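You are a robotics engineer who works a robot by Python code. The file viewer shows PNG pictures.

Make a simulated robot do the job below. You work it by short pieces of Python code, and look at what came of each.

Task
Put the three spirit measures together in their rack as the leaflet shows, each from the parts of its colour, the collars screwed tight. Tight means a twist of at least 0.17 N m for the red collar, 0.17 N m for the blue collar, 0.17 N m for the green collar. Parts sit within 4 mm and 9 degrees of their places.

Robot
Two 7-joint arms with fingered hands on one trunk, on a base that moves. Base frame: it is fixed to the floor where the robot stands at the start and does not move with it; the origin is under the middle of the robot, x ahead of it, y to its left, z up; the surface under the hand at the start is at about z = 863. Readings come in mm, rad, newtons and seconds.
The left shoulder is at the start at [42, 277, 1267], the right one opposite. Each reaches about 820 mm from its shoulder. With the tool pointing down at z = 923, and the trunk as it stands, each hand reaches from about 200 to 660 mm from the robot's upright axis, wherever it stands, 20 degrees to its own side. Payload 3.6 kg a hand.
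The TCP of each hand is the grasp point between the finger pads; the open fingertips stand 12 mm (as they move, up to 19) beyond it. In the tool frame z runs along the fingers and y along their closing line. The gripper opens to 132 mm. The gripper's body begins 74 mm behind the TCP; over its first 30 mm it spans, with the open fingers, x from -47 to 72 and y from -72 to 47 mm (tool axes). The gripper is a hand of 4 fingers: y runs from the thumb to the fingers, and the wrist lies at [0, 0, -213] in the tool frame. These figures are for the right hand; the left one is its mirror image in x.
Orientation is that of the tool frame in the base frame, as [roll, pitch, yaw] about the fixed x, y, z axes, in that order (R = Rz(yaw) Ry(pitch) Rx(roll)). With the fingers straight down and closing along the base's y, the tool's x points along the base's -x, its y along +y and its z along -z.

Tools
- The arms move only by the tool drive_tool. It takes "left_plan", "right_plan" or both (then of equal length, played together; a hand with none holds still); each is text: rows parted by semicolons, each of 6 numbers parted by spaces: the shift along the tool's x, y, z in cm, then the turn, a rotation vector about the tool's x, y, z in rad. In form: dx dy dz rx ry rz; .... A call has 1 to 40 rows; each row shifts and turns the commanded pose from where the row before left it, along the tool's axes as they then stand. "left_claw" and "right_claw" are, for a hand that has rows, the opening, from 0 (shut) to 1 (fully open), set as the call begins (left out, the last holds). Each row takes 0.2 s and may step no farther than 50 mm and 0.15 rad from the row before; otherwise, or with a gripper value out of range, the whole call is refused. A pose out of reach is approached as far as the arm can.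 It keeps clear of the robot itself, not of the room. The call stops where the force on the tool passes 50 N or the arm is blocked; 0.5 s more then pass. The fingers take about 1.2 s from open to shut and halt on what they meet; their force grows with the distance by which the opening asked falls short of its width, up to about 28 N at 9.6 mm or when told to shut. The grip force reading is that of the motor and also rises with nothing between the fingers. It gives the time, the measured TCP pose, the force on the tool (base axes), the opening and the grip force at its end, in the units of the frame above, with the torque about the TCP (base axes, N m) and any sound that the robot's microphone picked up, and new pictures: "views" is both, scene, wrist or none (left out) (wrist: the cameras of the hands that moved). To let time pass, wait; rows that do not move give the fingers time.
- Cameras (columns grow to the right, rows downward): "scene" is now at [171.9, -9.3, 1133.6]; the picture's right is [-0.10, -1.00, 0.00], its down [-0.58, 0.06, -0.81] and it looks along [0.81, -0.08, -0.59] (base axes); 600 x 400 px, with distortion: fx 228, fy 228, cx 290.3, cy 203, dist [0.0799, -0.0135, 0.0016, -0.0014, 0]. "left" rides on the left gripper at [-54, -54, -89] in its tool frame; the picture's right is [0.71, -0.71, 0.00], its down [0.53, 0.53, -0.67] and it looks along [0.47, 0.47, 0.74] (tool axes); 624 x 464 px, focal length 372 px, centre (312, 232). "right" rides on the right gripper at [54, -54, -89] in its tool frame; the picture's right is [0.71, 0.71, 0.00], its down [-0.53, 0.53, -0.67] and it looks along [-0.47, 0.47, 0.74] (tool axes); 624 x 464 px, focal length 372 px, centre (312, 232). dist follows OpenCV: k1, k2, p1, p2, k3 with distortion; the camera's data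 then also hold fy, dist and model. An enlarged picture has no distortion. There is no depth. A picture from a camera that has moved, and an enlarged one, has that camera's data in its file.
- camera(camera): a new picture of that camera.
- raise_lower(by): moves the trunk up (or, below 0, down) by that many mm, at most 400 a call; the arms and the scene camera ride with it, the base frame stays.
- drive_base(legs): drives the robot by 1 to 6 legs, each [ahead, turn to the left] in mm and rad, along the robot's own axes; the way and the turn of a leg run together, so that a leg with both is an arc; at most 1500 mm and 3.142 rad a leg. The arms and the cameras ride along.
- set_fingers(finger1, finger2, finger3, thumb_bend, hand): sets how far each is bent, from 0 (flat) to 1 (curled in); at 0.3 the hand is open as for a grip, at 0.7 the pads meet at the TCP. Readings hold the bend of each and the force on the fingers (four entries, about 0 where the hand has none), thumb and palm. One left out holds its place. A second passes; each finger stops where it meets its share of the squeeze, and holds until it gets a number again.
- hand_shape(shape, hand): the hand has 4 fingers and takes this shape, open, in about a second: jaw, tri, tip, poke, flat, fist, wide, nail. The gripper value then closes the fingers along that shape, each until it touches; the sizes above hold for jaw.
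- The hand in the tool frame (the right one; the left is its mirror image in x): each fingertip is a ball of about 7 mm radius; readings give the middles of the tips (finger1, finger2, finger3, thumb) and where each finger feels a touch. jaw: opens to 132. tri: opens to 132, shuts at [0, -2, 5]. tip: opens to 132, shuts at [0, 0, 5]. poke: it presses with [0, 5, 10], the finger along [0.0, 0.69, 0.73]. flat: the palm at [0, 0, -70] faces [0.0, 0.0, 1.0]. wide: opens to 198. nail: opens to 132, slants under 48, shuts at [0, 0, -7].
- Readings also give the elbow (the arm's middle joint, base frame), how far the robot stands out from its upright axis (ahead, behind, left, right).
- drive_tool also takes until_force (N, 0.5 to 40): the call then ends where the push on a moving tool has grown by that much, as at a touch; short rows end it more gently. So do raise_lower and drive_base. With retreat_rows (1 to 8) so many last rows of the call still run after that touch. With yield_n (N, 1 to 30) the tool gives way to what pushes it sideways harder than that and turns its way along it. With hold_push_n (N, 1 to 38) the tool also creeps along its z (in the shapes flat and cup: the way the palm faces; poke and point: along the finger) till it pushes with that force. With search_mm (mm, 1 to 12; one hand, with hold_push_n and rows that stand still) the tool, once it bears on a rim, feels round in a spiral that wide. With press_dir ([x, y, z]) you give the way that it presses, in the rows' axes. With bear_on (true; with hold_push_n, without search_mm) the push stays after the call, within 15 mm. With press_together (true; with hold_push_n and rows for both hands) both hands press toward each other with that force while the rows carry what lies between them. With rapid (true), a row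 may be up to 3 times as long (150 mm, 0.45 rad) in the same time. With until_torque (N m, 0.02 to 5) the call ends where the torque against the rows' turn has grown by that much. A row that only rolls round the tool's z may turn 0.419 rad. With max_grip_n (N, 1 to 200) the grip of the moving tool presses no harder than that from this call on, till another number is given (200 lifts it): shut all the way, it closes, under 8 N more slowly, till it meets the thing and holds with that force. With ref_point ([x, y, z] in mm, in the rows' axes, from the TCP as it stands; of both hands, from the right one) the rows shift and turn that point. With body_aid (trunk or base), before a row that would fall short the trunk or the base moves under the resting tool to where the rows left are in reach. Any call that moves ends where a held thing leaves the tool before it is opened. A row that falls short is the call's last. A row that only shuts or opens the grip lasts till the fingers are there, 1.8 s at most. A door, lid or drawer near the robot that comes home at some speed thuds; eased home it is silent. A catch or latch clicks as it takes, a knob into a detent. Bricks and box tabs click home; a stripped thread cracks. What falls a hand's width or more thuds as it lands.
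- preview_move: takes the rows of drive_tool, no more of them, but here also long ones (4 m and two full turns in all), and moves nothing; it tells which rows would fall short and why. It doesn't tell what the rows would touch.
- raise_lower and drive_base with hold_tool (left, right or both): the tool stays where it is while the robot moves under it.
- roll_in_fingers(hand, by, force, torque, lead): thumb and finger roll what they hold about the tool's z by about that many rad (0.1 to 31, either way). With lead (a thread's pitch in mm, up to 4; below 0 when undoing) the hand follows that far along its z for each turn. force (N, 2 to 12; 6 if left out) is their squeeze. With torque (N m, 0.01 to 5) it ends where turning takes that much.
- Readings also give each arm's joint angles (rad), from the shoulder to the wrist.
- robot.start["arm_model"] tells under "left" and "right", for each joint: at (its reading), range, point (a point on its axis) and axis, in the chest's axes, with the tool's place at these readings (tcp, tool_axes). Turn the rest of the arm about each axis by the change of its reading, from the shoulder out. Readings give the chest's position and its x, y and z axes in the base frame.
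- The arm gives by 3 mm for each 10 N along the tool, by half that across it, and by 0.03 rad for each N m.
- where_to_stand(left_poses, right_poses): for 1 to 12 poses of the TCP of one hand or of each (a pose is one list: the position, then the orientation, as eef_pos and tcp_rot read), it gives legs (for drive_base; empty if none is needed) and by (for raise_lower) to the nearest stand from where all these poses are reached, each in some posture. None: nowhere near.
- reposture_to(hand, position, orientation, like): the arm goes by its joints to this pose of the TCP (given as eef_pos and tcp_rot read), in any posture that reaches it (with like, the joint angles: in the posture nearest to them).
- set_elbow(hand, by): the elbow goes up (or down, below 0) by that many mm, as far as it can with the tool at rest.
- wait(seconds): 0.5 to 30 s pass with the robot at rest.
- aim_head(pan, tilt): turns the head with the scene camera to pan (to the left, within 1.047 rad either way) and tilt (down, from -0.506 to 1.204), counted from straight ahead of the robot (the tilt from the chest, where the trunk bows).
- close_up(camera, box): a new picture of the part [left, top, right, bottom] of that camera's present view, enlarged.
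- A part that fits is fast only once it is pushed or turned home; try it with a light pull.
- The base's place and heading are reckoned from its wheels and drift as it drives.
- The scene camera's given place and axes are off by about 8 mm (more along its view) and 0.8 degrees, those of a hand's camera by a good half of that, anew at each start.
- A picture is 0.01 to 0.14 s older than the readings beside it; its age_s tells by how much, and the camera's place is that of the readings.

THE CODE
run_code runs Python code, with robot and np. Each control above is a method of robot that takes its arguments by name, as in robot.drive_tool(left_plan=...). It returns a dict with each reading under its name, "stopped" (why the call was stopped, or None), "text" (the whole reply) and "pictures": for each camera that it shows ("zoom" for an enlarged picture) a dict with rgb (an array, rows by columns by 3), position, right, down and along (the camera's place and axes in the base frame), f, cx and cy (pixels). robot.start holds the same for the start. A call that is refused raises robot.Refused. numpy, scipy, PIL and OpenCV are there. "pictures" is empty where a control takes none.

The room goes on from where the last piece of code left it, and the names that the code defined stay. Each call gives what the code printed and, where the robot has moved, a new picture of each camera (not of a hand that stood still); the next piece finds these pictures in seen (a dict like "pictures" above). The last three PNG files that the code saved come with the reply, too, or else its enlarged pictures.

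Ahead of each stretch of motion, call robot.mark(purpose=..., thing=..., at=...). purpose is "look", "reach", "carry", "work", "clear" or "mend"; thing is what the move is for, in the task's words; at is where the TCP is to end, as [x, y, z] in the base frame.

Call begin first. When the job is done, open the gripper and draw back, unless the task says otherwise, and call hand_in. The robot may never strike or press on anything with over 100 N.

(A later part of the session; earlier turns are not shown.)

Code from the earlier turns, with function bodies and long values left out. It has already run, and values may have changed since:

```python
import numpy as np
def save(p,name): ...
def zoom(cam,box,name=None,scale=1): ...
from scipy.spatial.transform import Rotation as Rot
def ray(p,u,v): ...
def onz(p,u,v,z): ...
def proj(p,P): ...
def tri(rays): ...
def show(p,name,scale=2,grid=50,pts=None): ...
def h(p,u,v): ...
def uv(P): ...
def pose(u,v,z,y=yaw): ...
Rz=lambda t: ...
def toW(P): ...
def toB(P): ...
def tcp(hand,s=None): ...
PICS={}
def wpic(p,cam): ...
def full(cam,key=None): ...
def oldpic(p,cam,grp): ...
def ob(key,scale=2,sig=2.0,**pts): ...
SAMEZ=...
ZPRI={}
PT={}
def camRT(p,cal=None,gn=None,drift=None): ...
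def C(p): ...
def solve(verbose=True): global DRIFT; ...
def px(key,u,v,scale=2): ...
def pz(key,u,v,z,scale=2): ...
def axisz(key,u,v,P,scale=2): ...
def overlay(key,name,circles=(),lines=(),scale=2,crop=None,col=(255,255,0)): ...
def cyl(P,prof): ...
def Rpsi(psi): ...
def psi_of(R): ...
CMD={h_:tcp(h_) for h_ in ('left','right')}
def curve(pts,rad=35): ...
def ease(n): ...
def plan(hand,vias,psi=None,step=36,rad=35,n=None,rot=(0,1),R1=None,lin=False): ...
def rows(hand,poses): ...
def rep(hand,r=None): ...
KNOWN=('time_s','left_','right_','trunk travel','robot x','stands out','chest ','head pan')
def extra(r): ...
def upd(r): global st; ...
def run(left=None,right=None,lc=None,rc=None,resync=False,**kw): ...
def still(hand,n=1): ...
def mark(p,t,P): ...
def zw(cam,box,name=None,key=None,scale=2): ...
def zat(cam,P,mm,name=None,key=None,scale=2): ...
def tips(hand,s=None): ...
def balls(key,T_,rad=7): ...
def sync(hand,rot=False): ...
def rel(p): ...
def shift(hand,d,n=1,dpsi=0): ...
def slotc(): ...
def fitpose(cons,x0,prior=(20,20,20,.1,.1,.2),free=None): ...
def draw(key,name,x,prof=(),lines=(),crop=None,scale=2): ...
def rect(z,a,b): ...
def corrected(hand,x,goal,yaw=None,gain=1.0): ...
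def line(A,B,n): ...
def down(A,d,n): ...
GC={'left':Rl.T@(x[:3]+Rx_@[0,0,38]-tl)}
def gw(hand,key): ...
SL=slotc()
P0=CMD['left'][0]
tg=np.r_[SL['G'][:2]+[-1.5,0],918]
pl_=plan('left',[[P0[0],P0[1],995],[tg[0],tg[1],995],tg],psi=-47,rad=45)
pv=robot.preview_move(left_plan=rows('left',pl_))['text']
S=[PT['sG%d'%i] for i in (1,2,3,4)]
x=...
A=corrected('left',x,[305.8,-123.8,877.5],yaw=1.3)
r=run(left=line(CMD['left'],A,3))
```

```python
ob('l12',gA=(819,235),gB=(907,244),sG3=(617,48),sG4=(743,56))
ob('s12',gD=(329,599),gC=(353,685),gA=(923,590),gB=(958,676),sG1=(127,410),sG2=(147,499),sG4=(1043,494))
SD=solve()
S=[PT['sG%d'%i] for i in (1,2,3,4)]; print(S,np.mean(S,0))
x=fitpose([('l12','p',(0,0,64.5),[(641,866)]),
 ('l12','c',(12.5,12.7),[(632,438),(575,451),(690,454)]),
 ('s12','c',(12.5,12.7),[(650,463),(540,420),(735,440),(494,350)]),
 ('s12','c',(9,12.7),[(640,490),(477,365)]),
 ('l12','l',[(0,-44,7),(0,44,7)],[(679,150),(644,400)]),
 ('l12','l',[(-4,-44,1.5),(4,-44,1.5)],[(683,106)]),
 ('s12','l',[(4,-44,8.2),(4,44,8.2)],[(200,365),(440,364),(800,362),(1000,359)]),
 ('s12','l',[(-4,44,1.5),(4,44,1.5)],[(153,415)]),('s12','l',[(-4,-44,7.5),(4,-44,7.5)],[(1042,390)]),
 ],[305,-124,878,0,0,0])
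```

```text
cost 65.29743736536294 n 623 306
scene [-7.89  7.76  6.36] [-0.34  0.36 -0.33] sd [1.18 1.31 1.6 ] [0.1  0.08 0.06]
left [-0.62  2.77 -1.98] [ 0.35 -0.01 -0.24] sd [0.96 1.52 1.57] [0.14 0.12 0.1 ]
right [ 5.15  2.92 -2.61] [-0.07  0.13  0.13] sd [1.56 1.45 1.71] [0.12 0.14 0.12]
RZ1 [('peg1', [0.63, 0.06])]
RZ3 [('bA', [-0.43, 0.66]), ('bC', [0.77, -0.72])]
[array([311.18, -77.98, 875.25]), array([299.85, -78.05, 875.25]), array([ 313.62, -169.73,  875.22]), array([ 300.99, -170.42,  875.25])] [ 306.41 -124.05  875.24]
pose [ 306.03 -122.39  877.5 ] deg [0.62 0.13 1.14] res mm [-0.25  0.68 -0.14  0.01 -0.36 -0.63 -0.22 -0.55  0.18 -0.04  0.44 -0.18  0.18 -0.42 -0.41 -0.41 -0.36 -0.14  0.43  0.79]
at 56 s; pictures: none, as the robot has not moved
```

```python
A=shift('left',[0.6,-0.8,-0.5])[0]
mark('carry','green plunger',A[0]-[0,0,11])
r=run(left=[A]+down(A,15,6),until_force=6)
zat('scene',[305,-124,885],60,'b.png','s12');
```

```text
> left joints allow a turn about the tool's z of: [2.443, -2.793]
  > stopped in row 7 (left hand): the force on the tool changed by as much as was asked; the commanded pose now lies on the row's line, as far along as the tool got
left t=58.3 tcp [ 308.72 -127.11  903.3 ] psi -38.3 tilt [-0.21 -0.17] err [ 1.13 -0.19  4.46] F [0.31 0.87 3.9 ] Tq [0.02, -0.01, -0.02] w 1.7 g 13.9 ff [11.3, 13.2, 15.0, 0.0, 12.6, 0.1] q7 -0.545
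STOPPED: stopped in row 7 (left hand): the force on the tool changed by as much as was asked; the commanded pose now lies on the row's line, as far along as the tool got
at 58 s; pictures: scene, left, b.png
```

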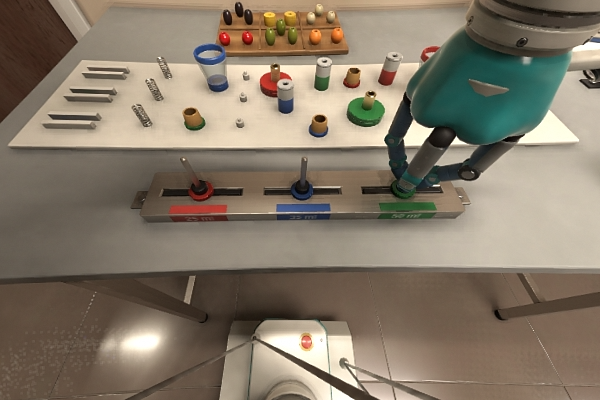

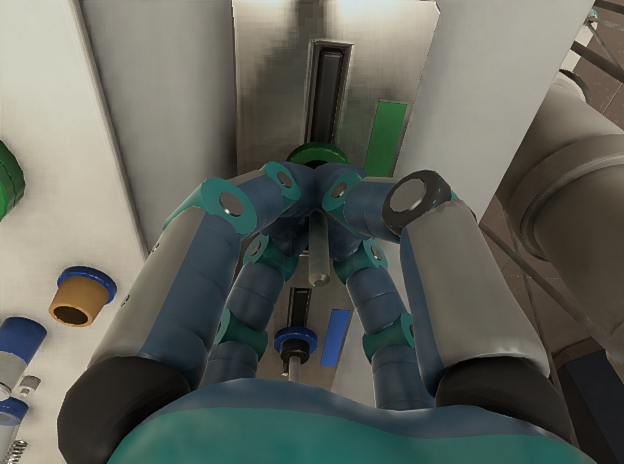

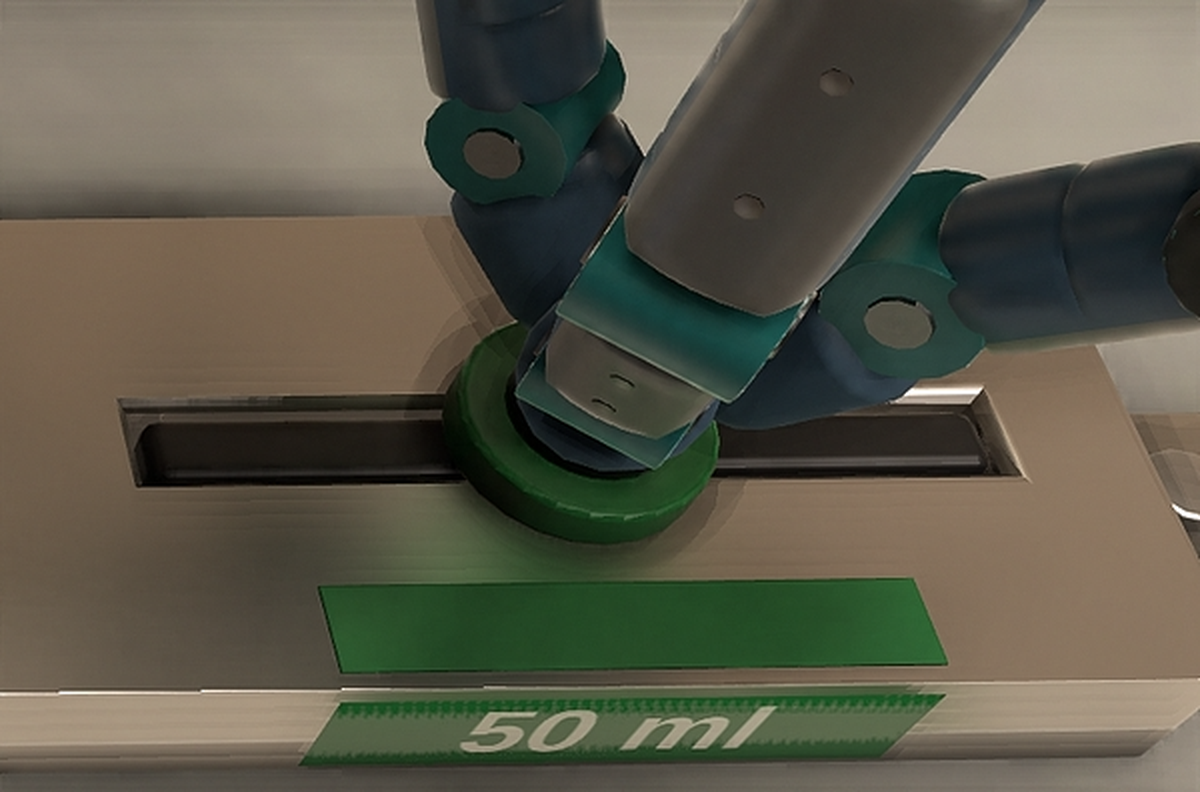

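```python
P0=CMD['left'][0]
mark('clear','green plunger',P0+[0,0,70])
r=run(left=still('left',2),lc=30)
print(PT['spr1'],PT['spr2'],PT['spr3'])
tg=np.r_[PT['spr1'][:2]+[2.0,0],894]
mark('reach','spring',tg)
r=run(left=plan('left',[[P0[0],P0[1],975],[tg[0],tg[1],965],tg],psi=-45,rad=22,rot=(0.05,0.8)))
zat('left',tg-[0,0,8],40,'a.png','l13')
zat('scene',[303,-10,900],150,'b.png','s13');
```

```text
> left joints allow a turn about the tool's z of: [2.443, -2.793]
left t=59.6 tcp [ 307.21 -127.36  901.8 ] psi -38.3 tilt [-0.34 -0.06] err [-1.51 -0.25 -1.5 ] F [-0.68  0.38 -0.6 ] Tq [-0.01, 0.02, -0.01] w 30.2 g 0.0 ff [0.1, 0.0, 0.1, 0.0, 0.0, 0.0] q7 -0.545
[424.6  207.67 894.56] [484.23 208.99 894.57] [544.11 210.09 894.6 ]
  > left joints allow a turn about the tool's z of: [1.745, -4.538]
left t=63.5 tcp [426.7  207.14 889.9 ] psi -44.9 tilt [-0.27 -0.11] err [ 0.1  -0.53 -4.1 ] F [-0.33 -0.55  0.4 ] Tq [0.02, 0.03, -0.06] w 30.6 g 0.0 ff [0.0, 0.0, 0.1, 0.0, 0.0, 0.0] q7 -1.183
at 63 s; pictures: scene, left, a.png, b.png
```

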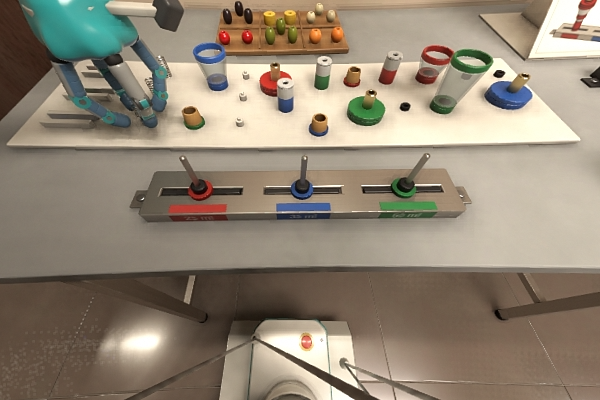

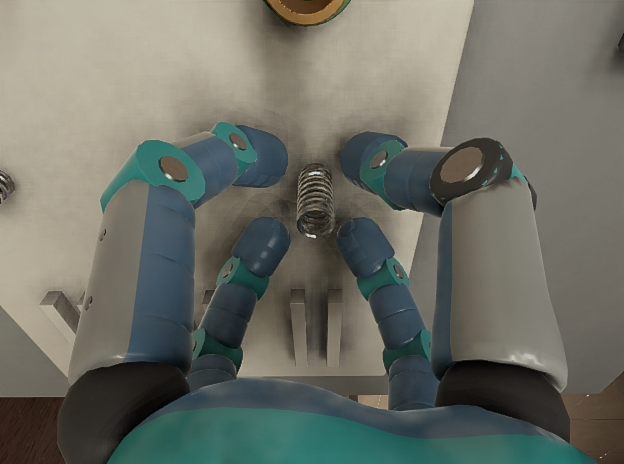

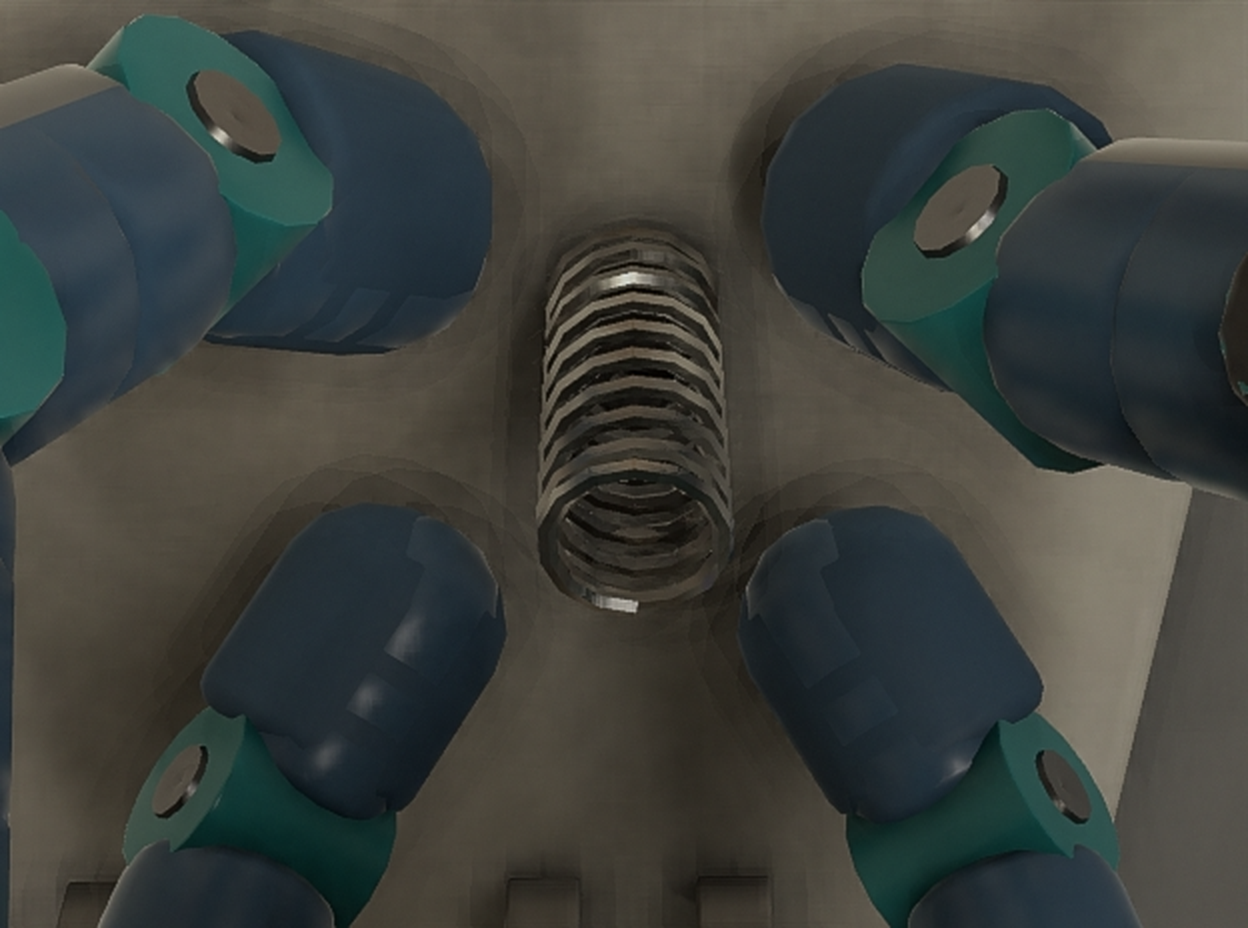

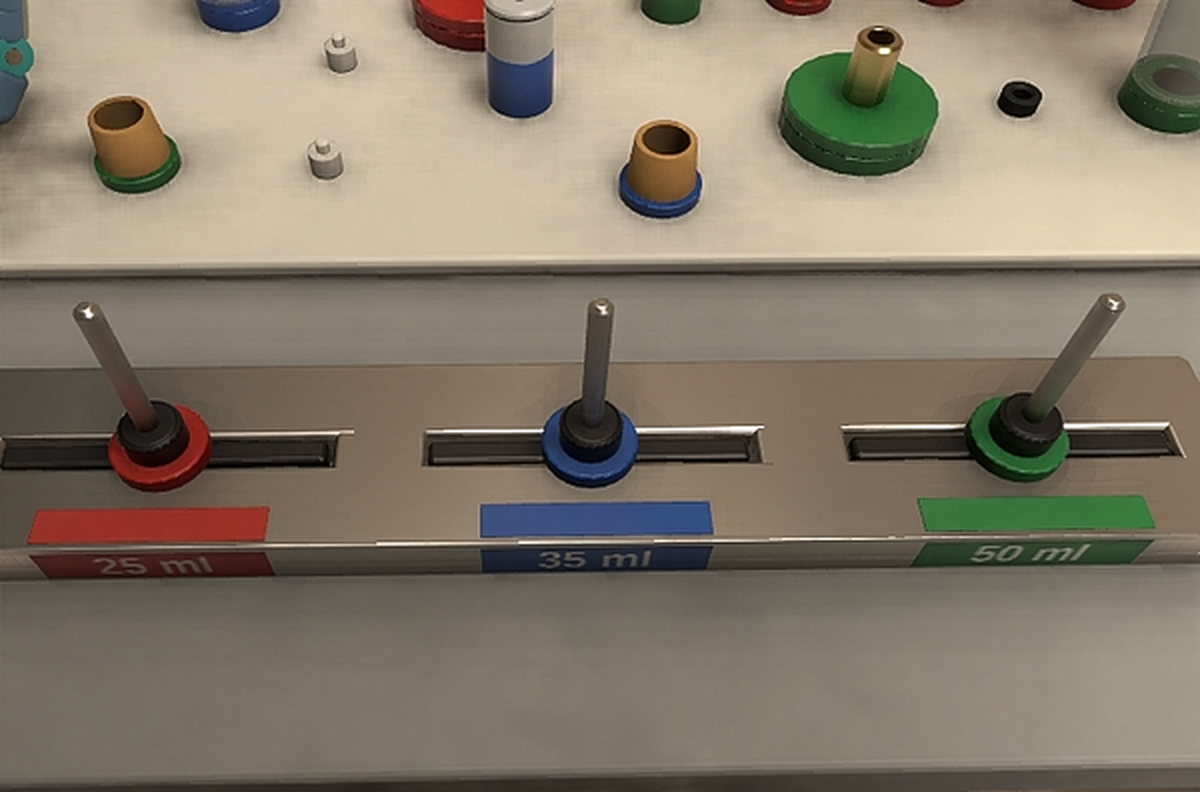

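```python
print(gw('left','l13'),pz('l13',636,540,894.5))
ob('l13',sig=4,spr1=(636,540))
ob('s13',tipR=(84,308),tipB=(601,303),tipG=(1113,299),peg1=(322,144),collG=(880,37),corkB=(666,139),corkG=(118,113),seal1=(1022,93),rA=(269,507),rD=(36,510),bD=(481,505),bA=(709,501),gD=(918,498),gA=(1143,495))
for n in ('tipR','tipB','tipG'): ZPRI[n]=(930.7,1.0)
SAMEZ.append(['tipR','tipB','tipG'])
SD=solve()
for n in ('tipR','tipB','tipG','spr1','rA','plB'): print(n,PT[n])
print(gw('left','l13'))
for u,v in [(160,443),(590,441),(1018,435)]: print('flange',pz('s13',u,v,PT['rA'][2]+3.7))
```

```text
[427.52 209.71 884.  ] [425.84 206.82 894.5 ]
cost 74.80020299696154 n 674 327
scene [-7.69  7.59  6.36] [-0.32  0.36 -0.33] sd [1.18 1.31 1.61] [0.1  0.08 0.06]
left [-0.55  2.89 -2.27] [ 0.38 -0.01 -0.24] sd [0.96 1.52 1.57] [0.14 0.12 0.1 ]
right [ 5.04  3.09 -2.94] [-0.05  0.11  0.14] sd [1.56 1.46 1.71] [0.12 0.14 0.12]
RZ1 [('peg1', [0.74, 0.0])]
RZ3 [('bA', [-0.43, 0.68]), ('bC', [0.78, -0.75])]
s_d [('sR2', [0.39, -0.47])]
s_e [('sG1', [-0.19, 0.59])]
tipR [301.5  106.12 930.7 ]
tipB [303.91  -8.4  930.7 ]
tipG [ 306.06 -123.99  930.7 ]
spr1 [424.99 207.44 894.61]
rA [284.31  75.04 875.46]
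plB [422.35 302.54 931.21]
[426.94 209.81 884.47]
flange [301.94 105.86 879.16]
flange [303.27  -8.58 879.16]
flange [ 305.94 -124.23  879.16]
at 63 s; pictures: none, as the robot has not moved
```

```python
def grab(hand,d,force,thing,n=4):
    A=shift(hand,d)[0]; mark('reach',thing,A[0])
    kw={hand:[A]*n,('lc' if hand=='left' else 'rc'):0}
    r=run(max_grip_n=force,**kw)
    for i in range(3):
        if r[hand+'_gripper_force']>0.75*force: break
        kw[hand]=[A]*2; r=run(max_grip_n=force,**kw)
    print(r[hand+'_fingertips'])
    return r
def extra(r):
    for l in r['text'].split('\n'):
        if l.strip() and not l.startswith(KNOWN) and 'joints allow a turn' not in l and not l.startswith('stopped in row'): print('  >',l)
def carry(hand,tg,zt,psi,thing,rad=40,lift=0,**kw):
    P0=CMD[hand][0]; tg=np.array(tg,float)
    pl_=plan(hand,[[P0[0],P0[1],zt],[tg[0],tg[1],max(zt,tg[2]+12)],tg],psi=psi,rad=rad,rot=(0.12,0.9))
    pv=robot.preview_move(**{hand+'_plan':rows(hand,pl_)})['text']
    assert 'every row is in reach' in pv,pv
    mark('carry',thing,tg)
    return run(**{hand:pl_},**kw)
r=grab('left',[-0.7,-0.8,2],8,'spring')
zat('left',tcp('left')[0]-[0,0,8],40,None,'l14')
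assert r['left_width']>5
r=carry('left',np.r_[PT['tipR'][:2]+[-1,0],966],975,-45,'spring')
zat('left',tcp('left')[0]-[0,0,22],40,'a.png','l15')
zat('scene',PT['tipR']+[0,0,5],35,'b.png','s15');
```

```text
left t=64.7 tcp [424.15 206.81 894.4 ] psi -44.9 tilt [-0.27 -0.11] err [-1.75 -0.05 -1.6 ] F [-0.56 -0.21 -0.1 ] Tq [-0.01, -0.02, 0.02] w 7.3 g 7.9 ff [2.7, 3.0, 2.7, 0.0, 2.3, 0.0] q7 -1.178
[[-10.7, -0.3, 6.3], [0.3, 11.7, 5.8], [10.9, 0.1, 6.1], [-0.4, -10.8, 5.2]]
left t=67.0 tcp [297.08 107.8  964.1 ] psi -44.9 tilt [-0.35 -0.02] err [-3.43  1.68 -1.9 ] F [-0.64 -0.56 -0.2 ] Tq [-0.01, -0.01, -0.02] w 7.5 g 7.8 ff [7.0, 7.2, 6.9, 0.0, 7.4, 0.0] q7 -0.59
at 67 s; pictures: scene, left, a.png, b.png
```

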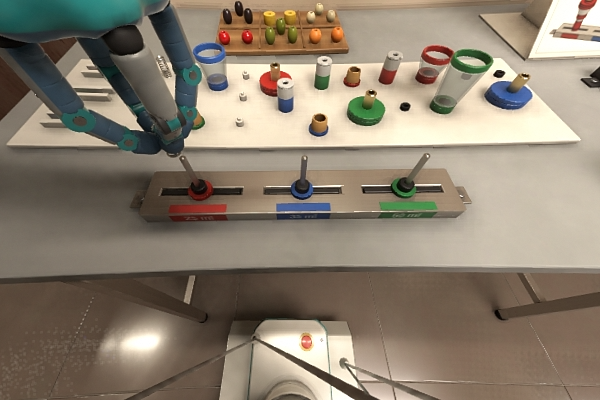

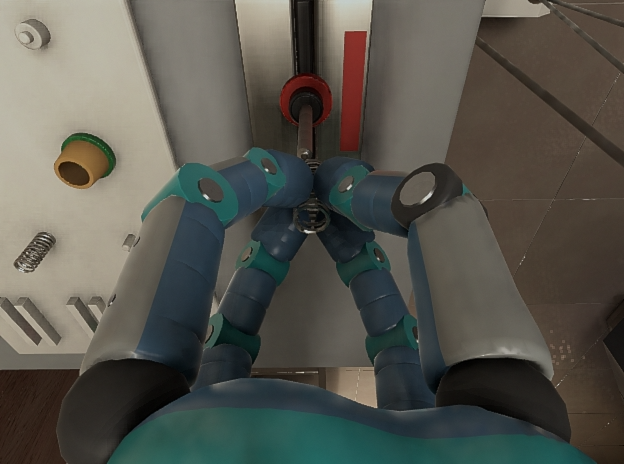

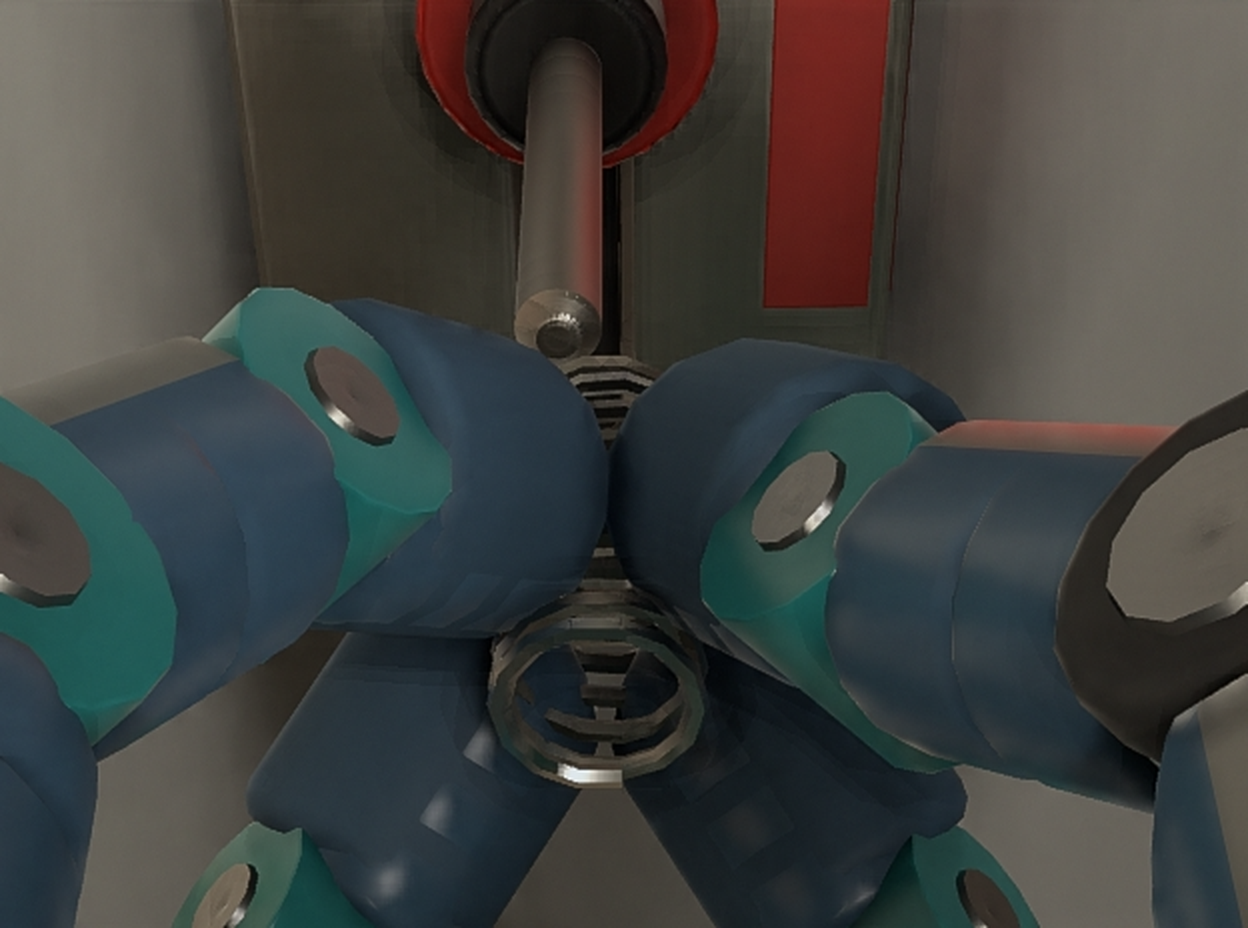

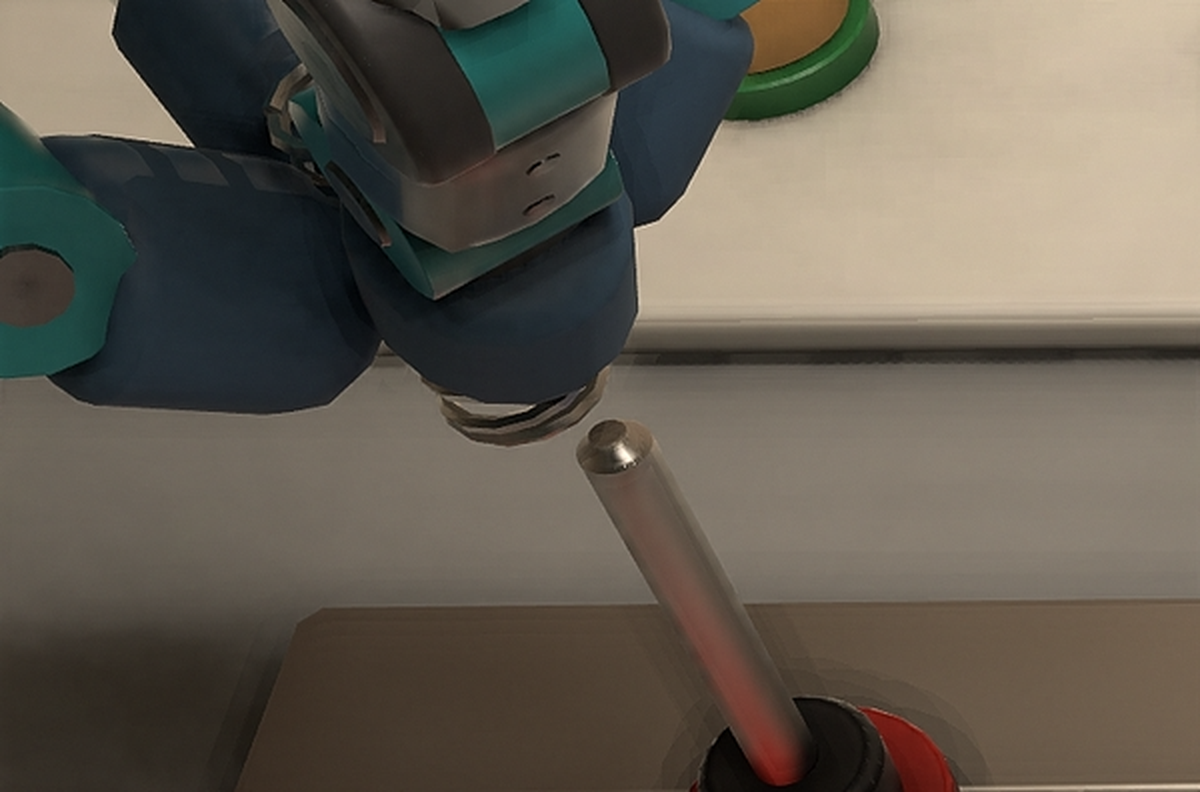

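```python
ob('l15',tipR=(555,339),rD=(764,307),rC=(868,305)); ob('s15',tipR=(607,434))
SD=solve(); print(PT['tipR'])
x=fitpose([('l15','c',(27.4,6),[(487,700),(705,705),(595,787),(520,762),(675,762),(597,617)]),
 ('l15','c',(0.6,6),[(610,355),(645,363)]),
 ('s15','c',(0.6,6),[(510,445),(445,417),(585,417),(606,380)]),('s15','c',(27.4,6),[(268,115)])],[298,107,937,0,0,0],prior=(20,20,20,.05,.05,.01))
R=Rot.from_rotvec([x[3],x[4],0]).as_matrix(); print(gw('left','l15'),x[:3]+R@[0,0,18])
```

```text
cost 77.1317422431239 n 694 339
scene [-7.2   7.98  6.24] [-0.29  0.33 -0.35] sd [1.13 0.92 0.82] [0.1  0.08 0.06]
left [-0.29  2.73 -2.67] [ 0.3   0.03 -0.26] sd [0.95 1.04 0.94] [0.13 0.12 0.1 ]
right [ 5.28  2.85 -3.27] [-0.07  0.09  0.11] sd [1.54 1.26 1.15] [0.12 0.14 0.12]
RZ1 [('peg1', [0.78, 0.01])]
RZ3 [('bA', [-0.44, 0.65]), ('bC', [0.79, -0.8])]
s_d [('sR2', [0.39, -0.46])]
s_e [('sG1', [-0.18, 0.6])]
[301.48 105.91 930.73]
pose [297.47 107.68 939.26] deg [-1.08  2.58 -0.  ] res mm [ 0.1   0.12  0.25  0.25  0.15  0.22  0.03 -0.16  0.09 -0.04  0.26  0.06 -0.08]
[298.91 109.83 959.66] [298.28 108.02 957.23]
at 67 s; pictures: none, as the robot has not moved
```

```python
Rl,tl=camRT(PICS['l15']); GC['left']=Rl.T@(x[:3]+R@[0,0,20.4]-tl); print(GC)
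A=corrected('left',x,[301.5,105.9,935])
mark('carry','spring',A[0]-[0,0,47])
r=run(left=line(CMD['left'],A,2)+[A]+down(A,51,11),until_force=3)
zat('left',tcp('left')[0]-[0,0,10],45,'a.png','l16',scale=1)
zat('scene',[301,106,905],45,'b.png','s16',scale=1);
```

```text
{'left': array([ -0.01,  -8.76, 125.13])}
left t=70.5 tcp [302.54 104.09 913.2 ] psi -44.9 tilt [2.49 0.88] err [-0.87  0.22  2.5 ] F [0.48 0.72 2.7 ] Tq [0.01, 0.0, 0.01] w 8.2 g 8.0 ff [7.5, 7.9, 7.6, 0.0, 8.0, 0.1] q7 -0.581
STOPPED: stopped in row 14 (left hand): the force on the tool changed by as much as was asked; the commanded pose now lies on the row's line, as far along as the tool got
at 70 s; pictures: scene, left, a.png, b.png
```

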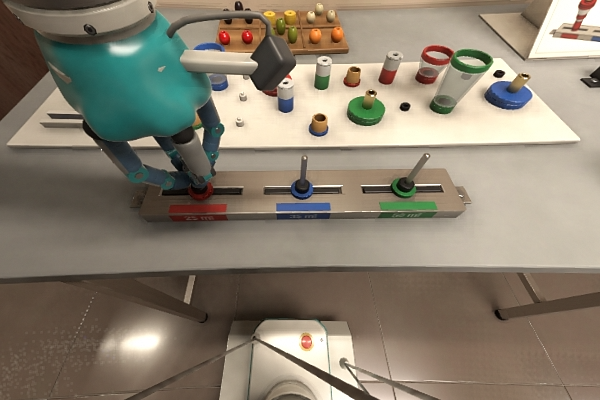

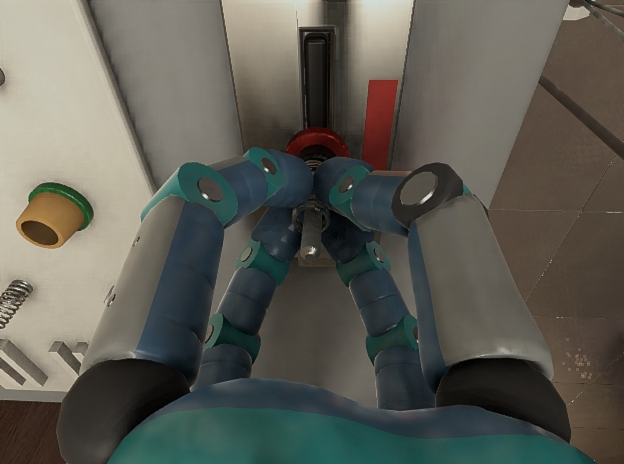

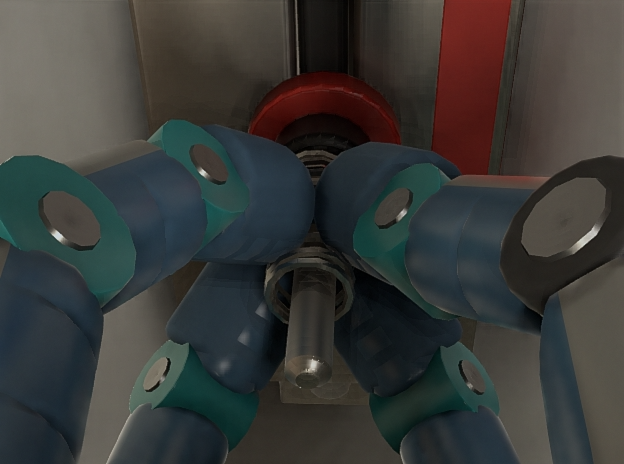

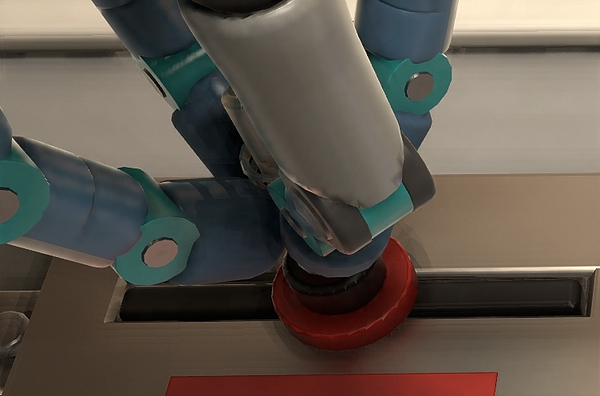

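```python
def release(hand,w,thing,n=2):
    mark('clear',thing,CMD[hand][0])
    return run(**{hand:still(hand,n),('lc' if hand=='left' else 'rc'):w})
def reach(hand,tg,zt,psi,thing,w=None,rad=22,zt2=None,**kw):
    sync(hand); P0=CMD[hand][0]; tg=np.array(tg,float)
    pl_=plan(hand,[[P0[0],P0[1],zt],[tg[0],tg[1],zt2 or zt],tg],psi=psi,rad=rad,rot=(0.1,0.8))
    pv=robot.preview_move(**{hand+'_plan':rows(hand,pl_)})['text']
    assert 'every row is in reach' in pv,pv
    mark('reach',thing,tg)
    return run(**{hand:pl_,('lc' if hand=='left' else 'rc'):w},**kw)
release('left',30,'spring')
tg=np.r_[PT['spr2'][:2]+[1,0],894]
r=reach('left',tg,970,-45,'spring',zt2=960)
zat('left',tg-[0,0,8],40,'a.png','l17');
```

```text
left t=71.8 tcp [301.5  104.87 912.3 ] psi -44.9 tilt [2.49 0.88] err [-1.04  0.78 -0.9 ] F [ 0.8  -0.98 -0.3 ] Tq [-0.01, 0.01, 0.0] w 30.1 g 0.0 ff [0.0, 0.1, 0.0, 0.1, 0.1, 0.0] q7 -0.581
left t=74.5 tcp [485.81 209.74 894.3 ] psi -44.8 tilt [0.14 0.31] err [0.64 1.14 0.3 ] F [ 0.39 -0.17 -0.2 ] Tq [-0.01, 0.0, 0.01] w 30.1 g 0.1 ff [0.0, 0.0, 0.0, 0.0, 0.0, 0.0] q7 -1.361
at 74 s; pictures: scene, left, a.png
```

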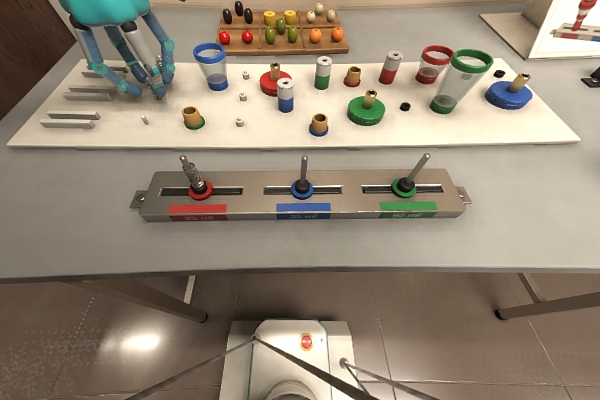

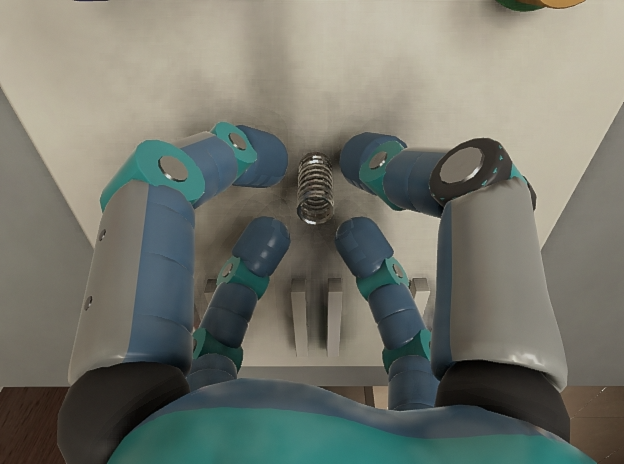

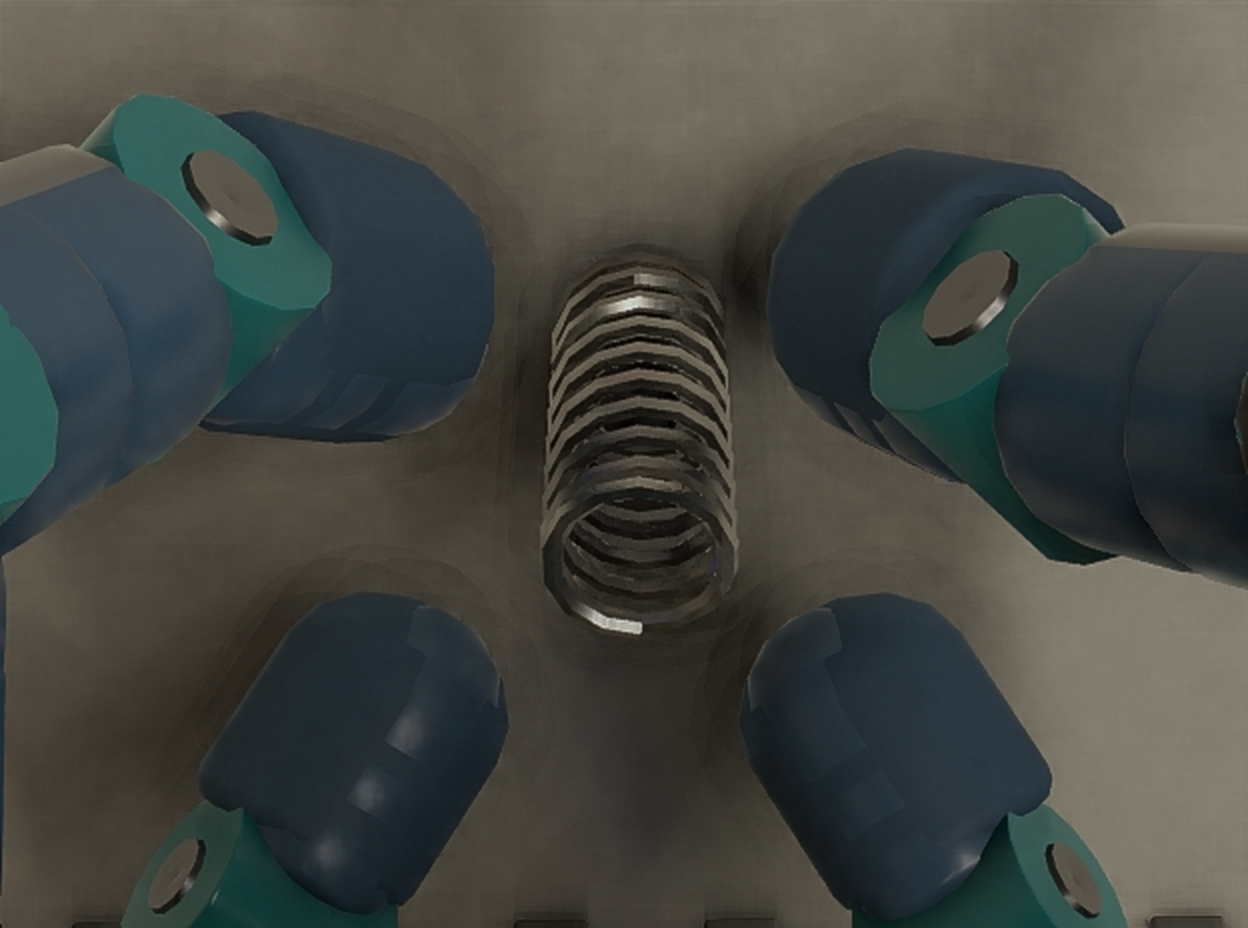

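```python
d=pz('l17',641,560,894.5)-gw('left','l17'); print(d)
d=np.r_[np.clip(d[:2],-3,3)*0.7,-1]
r=grab('left',d,8,'spring')
assert r['left_width']>5
sync('left')
r=carry('left',np.r_[PT['tipB'][:2]+[0,0],966],980,-45,'spring')
zat('left',tcp('left')[0]-[0,0,22],40,'a.png','l18')
zat('scene',PT['tipB']+[0,0,15],35,'b.png','s18');
```

```text
[-1.18 -2.21  5.  ]
left t=75.8 tcp [484.47 207.63 894.  ] psi -44.7 tilt [0.14 0.31] err [0.13 0.57 1.  ] F [ 0.07 -0.19 -1.1 ] Tq [0.03, 0.01, 0.02] w 8.1 g 7.1 ff [1.2, 1.5, 1.5, 0.0, 1.4, 0.0] q7 -1.356
[[-11.4, -0.5, 5.3], [-0.2, 12.8, 5.0], [12.9, 0.4, 6.1], [-0.6, -11.3, 6.2]]
left t=78.9 tcp [305.07 -10.44 964.4 ] psi -44.7 tilt [0.06 0.39] err [ 1.4  -1.67 -1.6 ] F [-0.46  0.36 -0.5 ] Tq [0.0, 0.02, 0.0] w 7.0 g 8.1 ff [5.7, 9.5, 7.9, 0.0, 7.6, 0.1] q7 -0.529
at 79 s; pictures: scene, left, a.png, b.png
```

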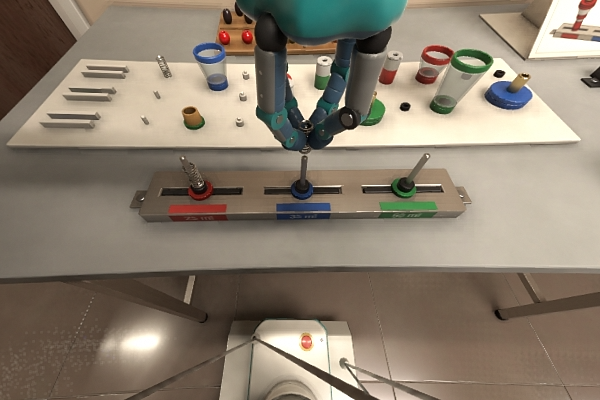

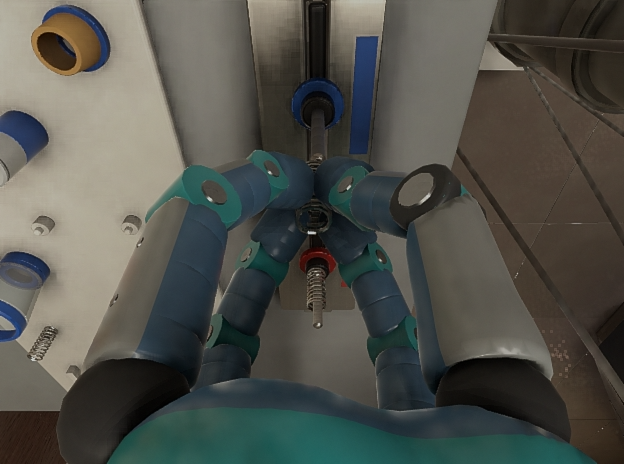

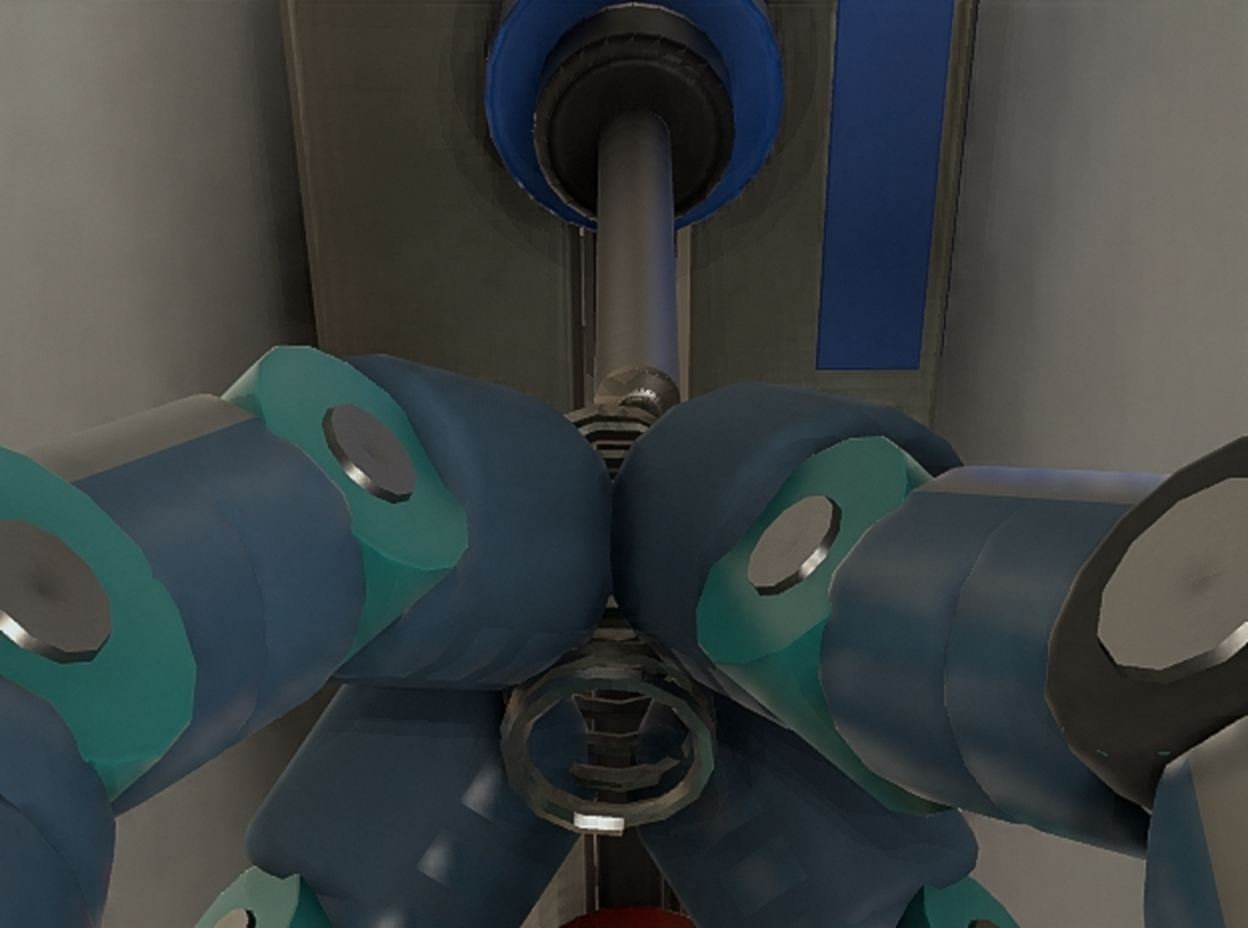

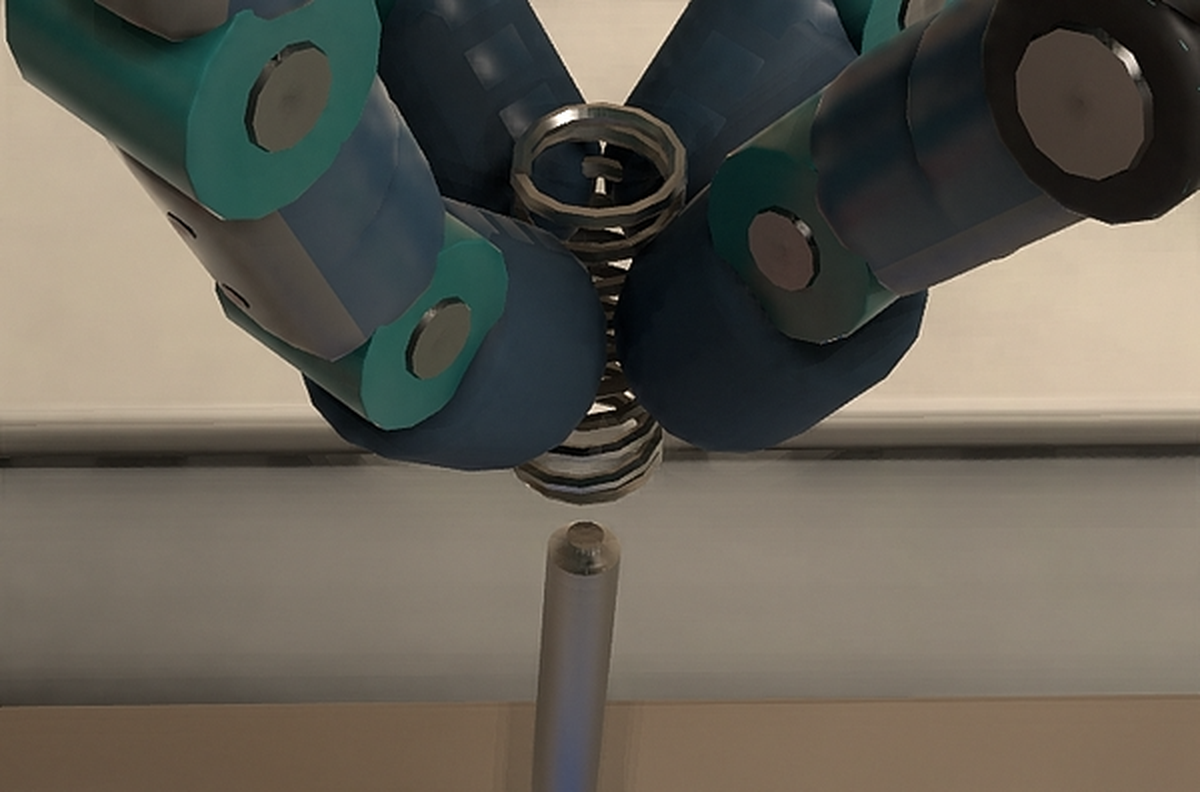

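```python
ob('l18',bD=(817,369),bC=(920,369)); ob('s18',tipB=(585,535)); ob('l18',sig=4,tipB=(638,415))
SD=solve(False); print(PT['tipB'])
x=fitpose([('l18','c',(27.4,6),[(501,745),(716,748),(600,834),(540,815),(680,812),(608,668)]),
 ('l18','c',(0.6,6),[(610,402),(572,412)]),
 ('s18','c',(0.6,6),[(587,503),(520,475),(663,455),(640,487)]),('s18','c',(27.4,6),[(511,165),(688,165),(600,102)])],[305,-9,938,0,0,0],prior=(20,20,20,.05,.05,.01))
R=Rot.from_rotvec([x[3],x[4],0]).as_matrix(); print(gw('left','l18'),x[:3]+R@[0,0,20])
A=corrected('left',x,np.r_[PT['tipB'][:2],935])
mark('carry','spring',A[0]-[0,0,47])
r=run(left=line(CMD['left'],A,2)+down(A,52,11),until_force=3)
zat('scene',[303,-10,905],45,'b.png','s16',scale=1);
```

```text
[303.84  -8.39 930.77]
pose [305.26  -8.11 938.46] deg [-1.73  1.22  0.  ] res mm [ 0.16  0.16  0.35  0.32  0.15  0.28  0.2   0.16  0.15  0.08 -0.04  0.02  0.17  0.26  0.04]
[306.28  -9.06 960.3 ] [305.68  -7.51 958.45]
left t=82.1 tcp [302.6  -10.41 914.7 ] psi -44.7 tilt [1.11 2.01] err [ 0.9  -0.59  4.25] F [ 0.33 -0.3   0.9 ] Tq [0.01, -0.02, -0.04] w 7.6 g 8.6 ff [5.8, 9.4, 6.6, 0.1, 8.5, 0.0] q7 -0.525
STOPPED: stopped in row 13 (left hand): the force on the tool changed by as much as was asked; the commanded pose now lies on the row's line, as far along as the tool got
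at 82 s; pictures: scene, left, b.png
```

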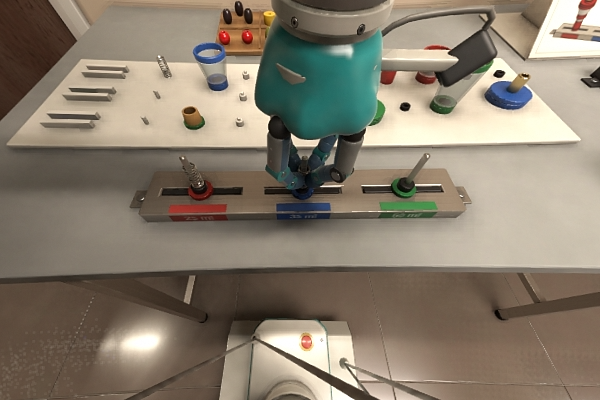

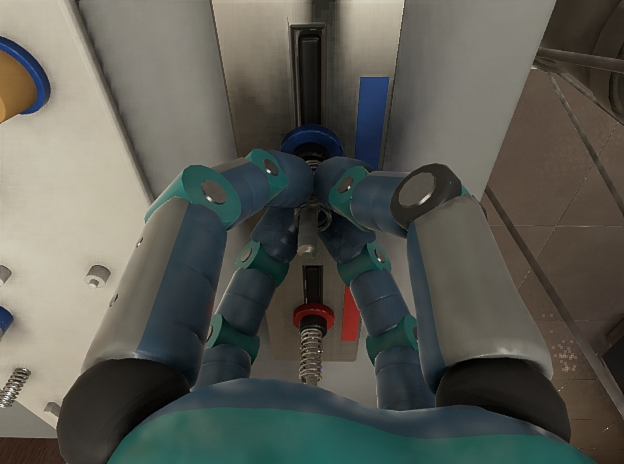

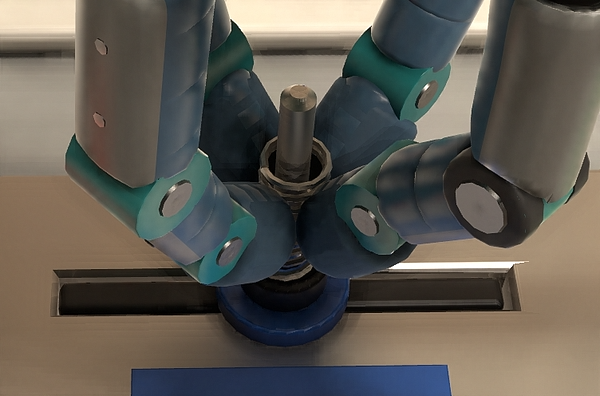

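```python
release('left',30,'spring')
tg=np.r_[PT['spr3'][:2]+[0.5,-0.5],893]
r=reach('left',tg,975,-45,'spring',zt2=965)
zat('left',tg-[0,0,8],40,'a.png','l19',scale=1);
```

```text
left t=83.5 tcp [302.13 -10.59 912.8 ] psi -44.7 tilt [1.11 2.01] err [-0.47 -0.18 -1.9 ] F [-0.25 -0.2  -0.1 ] Tq [-0.03, 0.02, -0.03] w 30.5 g 0.1 ff [0.0, 0.0, 0.1, 0.1, 0.1, 0.0] q7 -0.525
left t=87.0 tcp [546.75 210.9  895.5 ] psi -44.8 tilt [ 0.06 -0.19] err [1.99 1.69 2.5 ] F [-0.42  0.27  0.  ] Tq [-0.01, 0.0, 0.0] w 30.5 g 0.0 ff [0.0, 0.1, 0.1, 0.0, 0.0, 0.1] q7 -1.571
at 87 s; pictures: scene, left, a.png
```

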